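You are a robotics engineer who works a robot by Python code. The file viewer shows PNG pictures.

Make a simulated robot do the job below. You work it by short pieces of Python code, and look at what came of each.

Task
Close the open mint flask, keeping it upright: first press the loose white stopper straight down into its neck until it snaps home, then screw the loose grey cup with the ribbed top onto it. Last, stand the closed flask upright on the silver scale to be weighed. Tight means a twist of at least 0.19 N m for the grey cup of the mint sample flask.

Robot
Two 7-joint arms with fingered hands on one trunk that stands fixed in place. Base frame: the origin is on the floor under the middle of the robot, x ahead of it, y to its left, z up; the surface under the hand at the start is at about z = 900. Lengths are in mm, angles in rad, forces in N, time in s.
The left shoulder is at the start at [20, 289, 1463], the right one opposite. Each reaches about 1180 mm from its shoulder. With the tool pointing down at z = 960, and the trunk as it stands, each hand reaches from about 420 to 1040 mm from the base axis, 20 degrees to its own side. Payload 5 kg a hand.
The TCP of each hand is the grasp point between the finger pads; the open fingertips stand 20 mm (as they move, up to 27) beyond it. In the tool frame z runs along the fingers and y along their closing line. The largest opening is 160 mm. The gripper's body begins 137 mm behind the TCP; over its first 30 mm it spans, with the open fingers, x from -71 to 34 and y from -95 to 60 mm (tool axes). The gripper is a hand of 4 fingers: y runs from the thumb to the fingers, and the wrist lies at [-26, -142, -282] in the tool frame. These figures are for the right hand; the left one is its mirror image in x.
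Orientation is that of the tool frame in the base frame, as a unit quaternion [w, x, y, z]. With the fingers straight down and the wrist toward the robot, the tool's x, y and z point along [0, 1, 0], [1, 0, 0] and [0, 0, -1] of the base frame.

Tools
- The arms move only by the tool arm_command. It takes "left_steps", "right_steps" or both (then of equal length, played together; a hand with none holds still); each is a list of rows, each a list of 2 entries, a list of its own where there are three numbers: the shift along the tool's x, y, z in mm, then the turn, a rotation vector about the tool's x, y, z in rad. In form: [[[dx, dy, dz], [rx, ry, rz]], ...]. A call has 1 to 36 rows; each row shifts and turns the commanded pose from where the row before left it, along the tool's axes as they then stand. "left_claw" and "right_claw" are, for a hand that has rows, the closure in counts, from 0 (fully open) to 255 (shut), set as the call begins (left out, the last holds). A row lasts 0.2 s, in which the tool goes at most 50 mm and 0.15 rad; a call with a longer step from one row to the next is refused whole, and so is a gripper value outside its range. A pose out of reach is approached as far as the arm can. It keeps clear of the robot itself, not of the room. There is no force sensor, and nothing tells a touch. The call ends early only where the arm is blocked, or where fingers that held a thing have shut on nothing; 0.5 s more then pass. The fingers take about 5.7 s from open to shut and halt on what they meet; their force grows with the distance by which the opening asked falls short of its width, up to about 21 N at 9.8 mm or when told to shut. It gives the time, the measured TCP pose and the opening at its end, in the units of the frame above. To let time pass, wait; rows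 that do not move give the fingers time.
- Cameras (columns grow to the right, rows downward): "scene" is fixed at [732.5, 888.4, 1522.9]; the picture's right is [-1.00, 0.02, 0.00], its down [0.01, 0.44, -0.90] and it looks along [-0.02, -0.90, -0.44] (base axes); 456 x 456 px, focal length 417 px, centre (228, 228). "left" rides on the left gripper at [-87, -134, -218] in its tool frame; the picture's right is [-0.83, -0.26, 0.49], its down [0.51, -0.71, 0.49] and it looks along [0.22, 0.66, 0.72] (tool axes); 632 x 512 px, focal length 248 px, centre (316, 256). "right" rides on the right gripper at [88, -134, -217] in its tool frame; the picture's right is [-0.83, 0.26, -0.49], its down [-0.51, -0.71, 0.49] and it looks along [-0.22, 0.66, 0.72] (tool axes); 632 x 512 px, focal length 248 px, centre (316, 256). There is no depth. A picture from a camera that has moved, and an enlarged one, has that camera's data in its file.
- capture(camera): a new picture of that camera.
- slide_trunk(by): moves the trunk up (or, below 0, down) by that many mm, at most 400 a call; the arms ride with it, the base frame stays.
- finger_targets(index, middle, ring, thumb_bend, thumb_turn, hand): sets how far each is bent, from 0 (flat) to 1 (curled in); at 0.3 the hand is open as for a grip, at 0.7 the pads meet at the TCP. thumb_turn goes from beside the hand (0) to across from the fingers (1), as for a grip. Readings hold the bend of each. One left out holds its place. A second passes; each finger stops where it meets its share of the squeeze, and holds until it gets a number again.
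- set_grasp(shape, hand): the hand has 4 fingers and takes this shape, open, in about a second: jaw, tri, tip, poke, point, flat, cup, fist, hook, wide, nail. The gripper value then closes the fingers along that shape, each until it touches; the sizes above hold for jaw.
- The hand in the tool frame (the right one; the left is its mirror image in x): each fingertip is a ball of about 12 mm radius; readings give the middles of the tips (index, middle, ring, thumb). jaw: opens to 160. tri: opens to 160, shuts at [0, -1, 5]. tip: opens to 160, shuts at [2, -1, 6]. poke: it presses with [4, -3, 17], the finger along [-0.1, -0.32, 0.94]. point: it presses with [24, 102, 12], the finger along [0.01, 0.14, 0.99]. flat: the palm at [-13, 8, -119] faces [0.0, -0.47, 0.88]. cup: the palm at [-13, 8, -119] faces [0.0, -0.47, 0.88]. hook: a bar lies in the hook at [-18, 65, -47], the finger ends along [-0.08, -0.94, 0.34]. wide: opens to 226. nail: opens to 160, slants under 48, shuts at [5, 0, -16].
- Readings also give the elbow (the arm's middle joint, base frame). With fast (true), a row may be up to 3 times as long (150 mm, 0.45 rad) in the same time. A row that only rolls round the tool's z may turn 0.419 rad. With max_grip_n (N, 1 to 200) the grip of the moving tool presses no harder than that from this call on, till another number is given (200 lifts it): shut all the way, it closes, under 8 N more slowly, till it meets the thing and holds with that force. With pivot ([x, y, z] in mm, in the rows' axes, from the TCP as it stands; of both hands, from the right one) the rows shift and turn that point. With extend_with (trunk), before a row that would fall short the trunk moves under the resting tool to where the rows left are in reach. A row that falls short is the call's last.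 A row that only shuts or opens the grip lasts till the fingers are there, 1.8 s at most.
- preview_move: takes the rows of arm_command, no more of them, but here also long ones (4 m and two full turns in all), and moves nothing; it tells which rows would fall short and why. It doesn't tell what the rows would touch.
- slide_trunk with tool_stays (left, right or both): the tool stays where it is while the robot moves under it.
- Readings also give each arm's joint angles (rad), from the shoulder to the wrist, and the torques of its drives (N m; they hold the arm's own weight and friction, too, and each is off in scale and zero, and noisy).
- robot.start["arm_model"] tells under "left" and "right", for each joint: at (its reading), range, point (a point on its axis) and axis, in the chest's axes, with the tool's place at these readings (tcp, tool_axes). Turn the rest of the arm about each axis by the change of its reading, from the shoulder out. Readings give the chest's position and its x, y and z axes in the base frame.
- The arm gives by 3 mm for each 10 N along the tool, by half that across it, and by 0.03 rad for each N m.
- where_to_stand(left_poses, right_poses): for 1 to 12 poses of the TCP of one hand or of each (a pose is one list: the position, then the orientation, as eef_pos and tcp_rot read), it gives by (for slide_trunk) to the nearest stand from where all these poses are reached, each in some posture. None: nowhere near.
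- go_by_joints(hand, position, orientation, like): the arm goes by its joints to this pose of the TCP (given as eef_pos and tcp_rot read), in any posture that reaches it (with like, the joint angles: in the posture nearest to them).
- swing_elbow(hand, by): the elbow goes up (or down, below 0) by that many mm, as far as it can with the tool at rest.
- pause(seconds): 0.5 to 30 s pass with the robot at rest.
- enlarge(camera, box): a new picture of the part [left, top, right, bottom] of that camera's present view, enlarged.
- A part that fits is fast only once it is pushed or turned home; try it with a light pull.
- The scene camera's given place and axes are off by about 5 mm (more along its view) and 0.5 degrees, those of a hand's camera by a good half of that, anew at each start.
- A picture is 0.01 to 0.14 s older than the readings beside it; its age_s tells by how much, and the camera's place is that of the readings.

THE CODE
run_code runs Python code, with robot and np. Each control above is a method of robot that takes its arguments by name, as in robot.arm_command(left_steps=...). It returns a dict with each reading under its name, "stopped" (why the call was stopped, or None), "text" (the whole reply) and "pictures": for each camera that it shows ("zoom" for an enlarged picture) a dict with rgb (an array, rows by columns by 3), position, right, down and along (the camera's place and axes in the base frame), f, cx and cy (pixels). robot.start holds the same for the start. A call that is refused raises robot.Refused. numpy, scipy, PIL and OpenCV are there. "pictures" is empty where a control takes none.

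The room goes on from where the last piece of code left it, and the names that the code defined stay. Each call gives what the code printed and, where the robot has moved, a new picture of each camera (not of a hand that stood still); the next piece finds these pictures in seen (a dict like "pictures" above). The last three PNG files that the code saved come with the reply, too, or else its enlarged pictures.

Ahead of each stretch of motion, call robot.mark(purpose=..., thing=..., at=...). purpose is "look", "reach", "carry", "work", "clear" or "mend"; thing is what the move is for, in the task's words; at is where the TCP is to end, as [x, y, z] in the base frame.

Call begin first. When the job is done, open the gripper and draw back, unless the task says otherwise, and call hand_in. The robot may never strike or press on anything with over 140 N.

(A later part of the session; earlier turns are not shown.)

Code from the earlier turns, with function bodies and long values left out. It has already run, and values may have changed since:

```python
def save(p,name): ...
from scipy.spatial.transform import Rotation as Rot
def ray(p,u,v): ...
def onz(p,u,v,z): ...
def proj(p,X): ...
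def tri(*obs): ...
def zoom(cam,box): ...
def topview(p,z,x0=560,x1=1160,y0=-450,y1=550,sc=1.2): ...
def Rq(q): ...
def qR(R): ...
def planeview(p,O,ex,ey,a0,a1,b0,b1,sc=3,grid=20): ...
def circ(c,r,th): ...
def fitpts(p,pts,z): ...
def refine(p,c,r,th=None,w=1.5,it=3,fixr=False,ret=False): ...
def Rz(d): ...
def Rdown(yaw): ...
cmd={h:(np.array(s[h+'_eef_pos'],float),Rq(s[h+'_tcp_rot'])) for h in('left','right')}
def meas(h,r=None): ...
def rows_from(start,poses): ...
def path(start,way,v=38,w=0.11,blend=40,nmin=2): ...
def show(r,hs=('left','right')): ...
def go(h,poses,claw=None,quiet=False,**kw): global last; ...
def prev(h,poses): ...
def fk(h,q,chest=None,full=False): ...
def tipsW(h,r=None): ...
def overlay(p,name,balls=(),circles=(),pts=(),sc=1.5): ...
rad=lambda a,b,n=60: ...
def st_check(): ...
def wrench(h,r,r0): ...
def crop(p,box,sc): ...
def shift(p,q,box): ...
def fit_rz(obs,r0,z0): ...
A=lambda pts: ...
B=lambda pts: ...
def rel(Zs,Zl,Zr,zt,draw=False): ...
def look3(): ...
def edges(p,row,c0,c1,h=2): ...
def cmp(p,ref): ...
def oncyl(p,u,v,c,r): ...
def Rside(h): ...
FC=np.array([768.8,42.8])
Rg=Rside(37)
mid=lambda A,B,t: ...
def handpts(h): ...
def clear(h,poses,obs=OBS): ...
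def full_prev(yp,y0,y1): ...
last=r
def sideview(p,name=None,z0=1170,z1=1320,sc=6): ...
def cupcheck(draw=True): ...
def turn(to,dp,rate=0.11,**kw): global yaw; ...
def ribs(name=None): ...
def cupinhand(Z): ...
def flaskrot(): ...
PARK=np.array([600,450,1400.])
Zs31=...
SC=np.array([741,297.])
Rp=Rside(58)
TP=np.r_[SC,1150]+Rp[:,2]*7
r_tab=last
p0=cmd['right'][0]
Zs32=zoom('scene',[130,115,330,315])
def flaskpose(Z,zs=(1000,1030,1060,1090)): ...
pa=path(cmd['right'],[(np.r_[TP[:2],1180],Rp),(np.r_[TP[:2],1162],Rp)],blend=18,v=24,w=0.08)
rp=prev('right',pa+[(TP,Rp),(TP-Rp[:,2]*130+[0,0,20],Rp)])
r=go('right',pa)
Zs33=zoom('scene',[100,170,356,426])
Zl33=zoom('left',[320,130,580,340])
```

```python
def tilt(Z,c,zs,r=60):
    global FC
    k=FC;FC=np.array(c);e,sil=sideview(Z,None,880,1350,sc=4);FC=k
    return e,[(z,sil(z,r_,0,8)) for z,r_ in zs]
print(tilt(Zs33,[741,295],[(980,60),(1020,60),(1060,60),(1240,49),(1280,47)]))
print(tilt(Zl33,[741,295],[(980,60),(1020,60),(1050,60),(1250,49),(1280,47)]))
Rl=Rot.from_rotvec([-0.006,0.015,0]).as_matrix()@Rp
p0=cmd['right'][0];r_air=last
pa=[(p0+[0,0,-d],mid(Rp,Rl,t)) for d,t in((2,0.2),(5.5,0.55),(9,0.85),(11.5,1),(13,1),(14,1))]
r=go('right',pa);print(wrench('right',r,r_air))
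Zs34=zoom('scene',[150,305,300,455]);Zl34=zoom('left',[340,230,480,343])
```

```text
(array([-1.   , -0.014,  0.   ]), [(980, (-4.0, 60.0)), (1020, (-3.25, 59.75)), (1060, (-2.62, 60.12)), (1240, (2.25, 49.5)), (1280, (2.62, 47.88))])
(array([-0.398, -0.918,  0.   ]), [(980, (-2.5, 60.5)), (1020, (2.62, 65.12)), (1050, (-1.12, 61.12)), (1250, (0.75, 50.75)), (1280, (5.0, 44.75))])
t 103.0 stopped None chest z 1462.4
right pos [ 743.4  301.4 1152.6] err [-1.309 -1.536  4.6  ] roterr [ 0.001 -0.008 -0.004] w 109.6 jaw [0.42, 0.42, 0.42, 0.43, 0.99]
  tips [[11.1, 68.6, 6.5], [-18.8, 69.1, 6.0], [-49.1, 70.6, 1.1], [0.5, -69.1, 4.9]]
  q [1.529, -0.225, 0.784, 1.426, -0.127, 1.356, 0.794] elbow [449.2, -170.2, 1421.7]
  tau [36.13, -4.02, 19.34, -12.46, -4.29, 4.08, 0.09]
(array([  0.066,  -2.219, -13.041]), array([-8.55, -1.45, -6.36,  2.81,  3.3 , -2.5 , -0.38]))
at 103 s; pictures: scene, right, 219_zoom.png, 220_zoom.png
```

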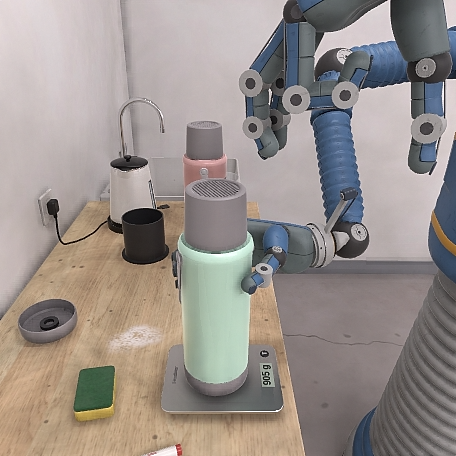

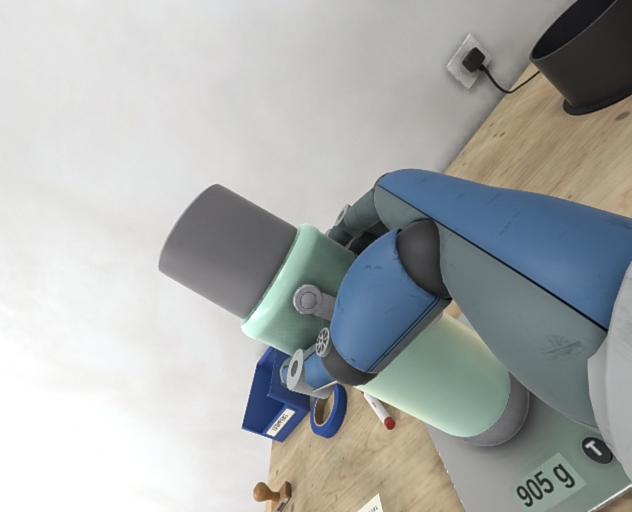

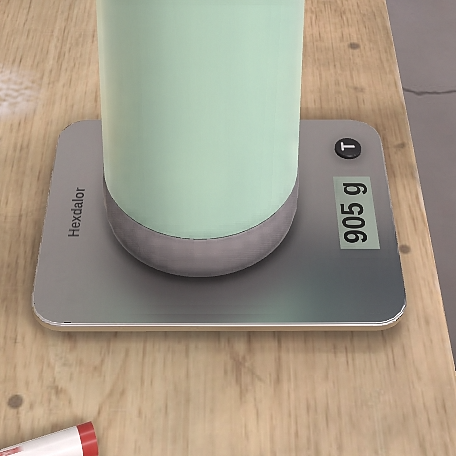

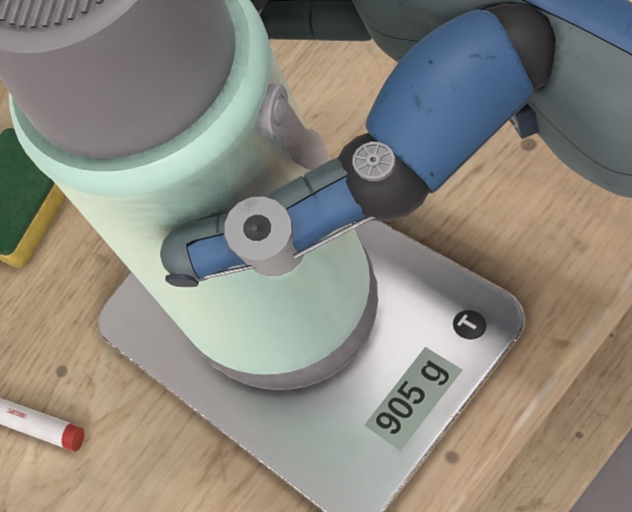

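```python
p0=cmd['right'][0];END=p0-Rp[:,2]*175+[0,0,25]
pa=path(cmd['right'],[(END,Rp)],v=28)
rp=prev('right',pa)
robot.mark(purpose='clear',thing='closed mint flask',at=END.tolist())
r=go('right',[cmd['right']],claw=0,quiet=True);print(r['right_width'])
if r['right_width']>145:
    r=go('right',pa,claw=0)
Zs35=zoom('scene',[100,170,356,426]);Zr35=zoom('right',[170,240,470,483]);Zs36=zoom('scene',[165,170,270,275])
```

```text
9 every row is in reach
right fingertips at the last pose, as now bent (base frame): [[712.0, 122.0, 1184.0], [712.0, 121.0, 1154.0], [711.0, 116.0, 1124.0], [595.0, 194.0, 1173.0]]
151.0
t 107.1 stopped None chest z 1462.8
right pos [ 652.2  152.9 1173.5] err [ 0.226 -1.628  0.5  ] roterr [-0.004 -0.002 -0.004] w 153.2 jaw [0.3, 0.3, 0.3, 0.33, 0.97]
  tips [[11.5, 92.0, 5.0], [-19.2, 91.5, 5.9], [-47.6, 93.2, -0.1], [0.4, -93.1, 3.2]]
  q [1.632, 0.003, 0.691, 1.932, -0.246, 1.651, 0.836] elbow [469.6, -266.7, 1465.5]
  tau [35.81, 0.59, 21.63, -5.76, -5.07, 5.02, -0.14]
at 107 s; pictures: scene, right, 225_zoom.png, 226_zoom.png, 227_zoom.png
```

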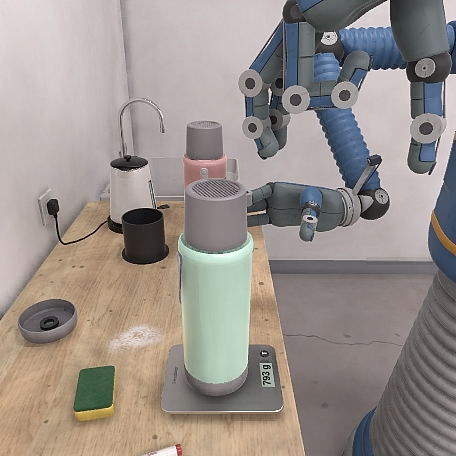

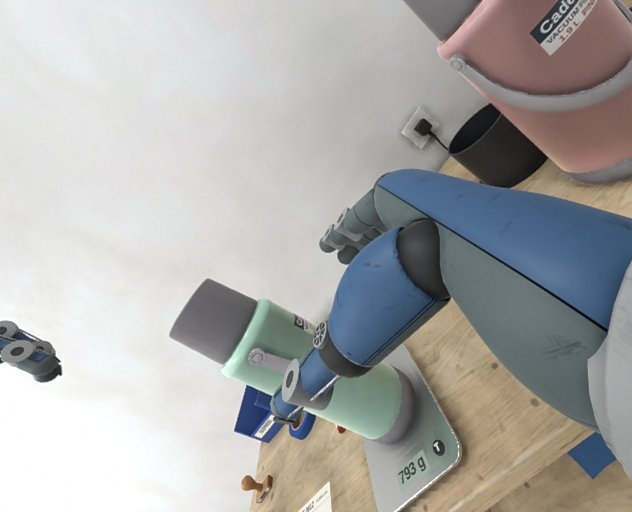

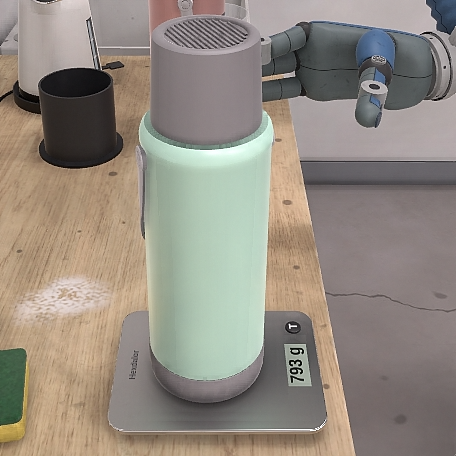

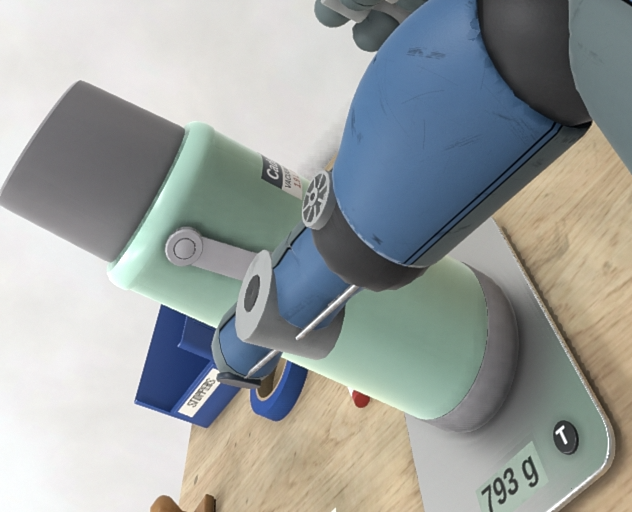

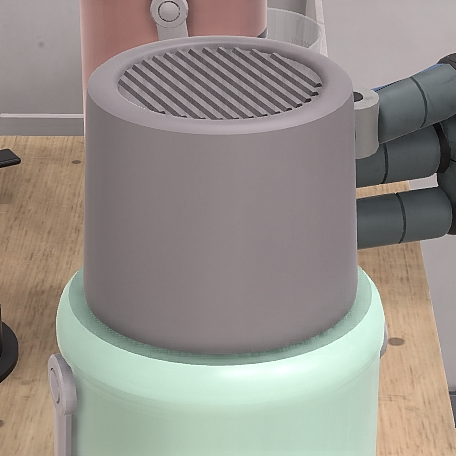

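Request:
hand_in()

```text
Handed in.
```

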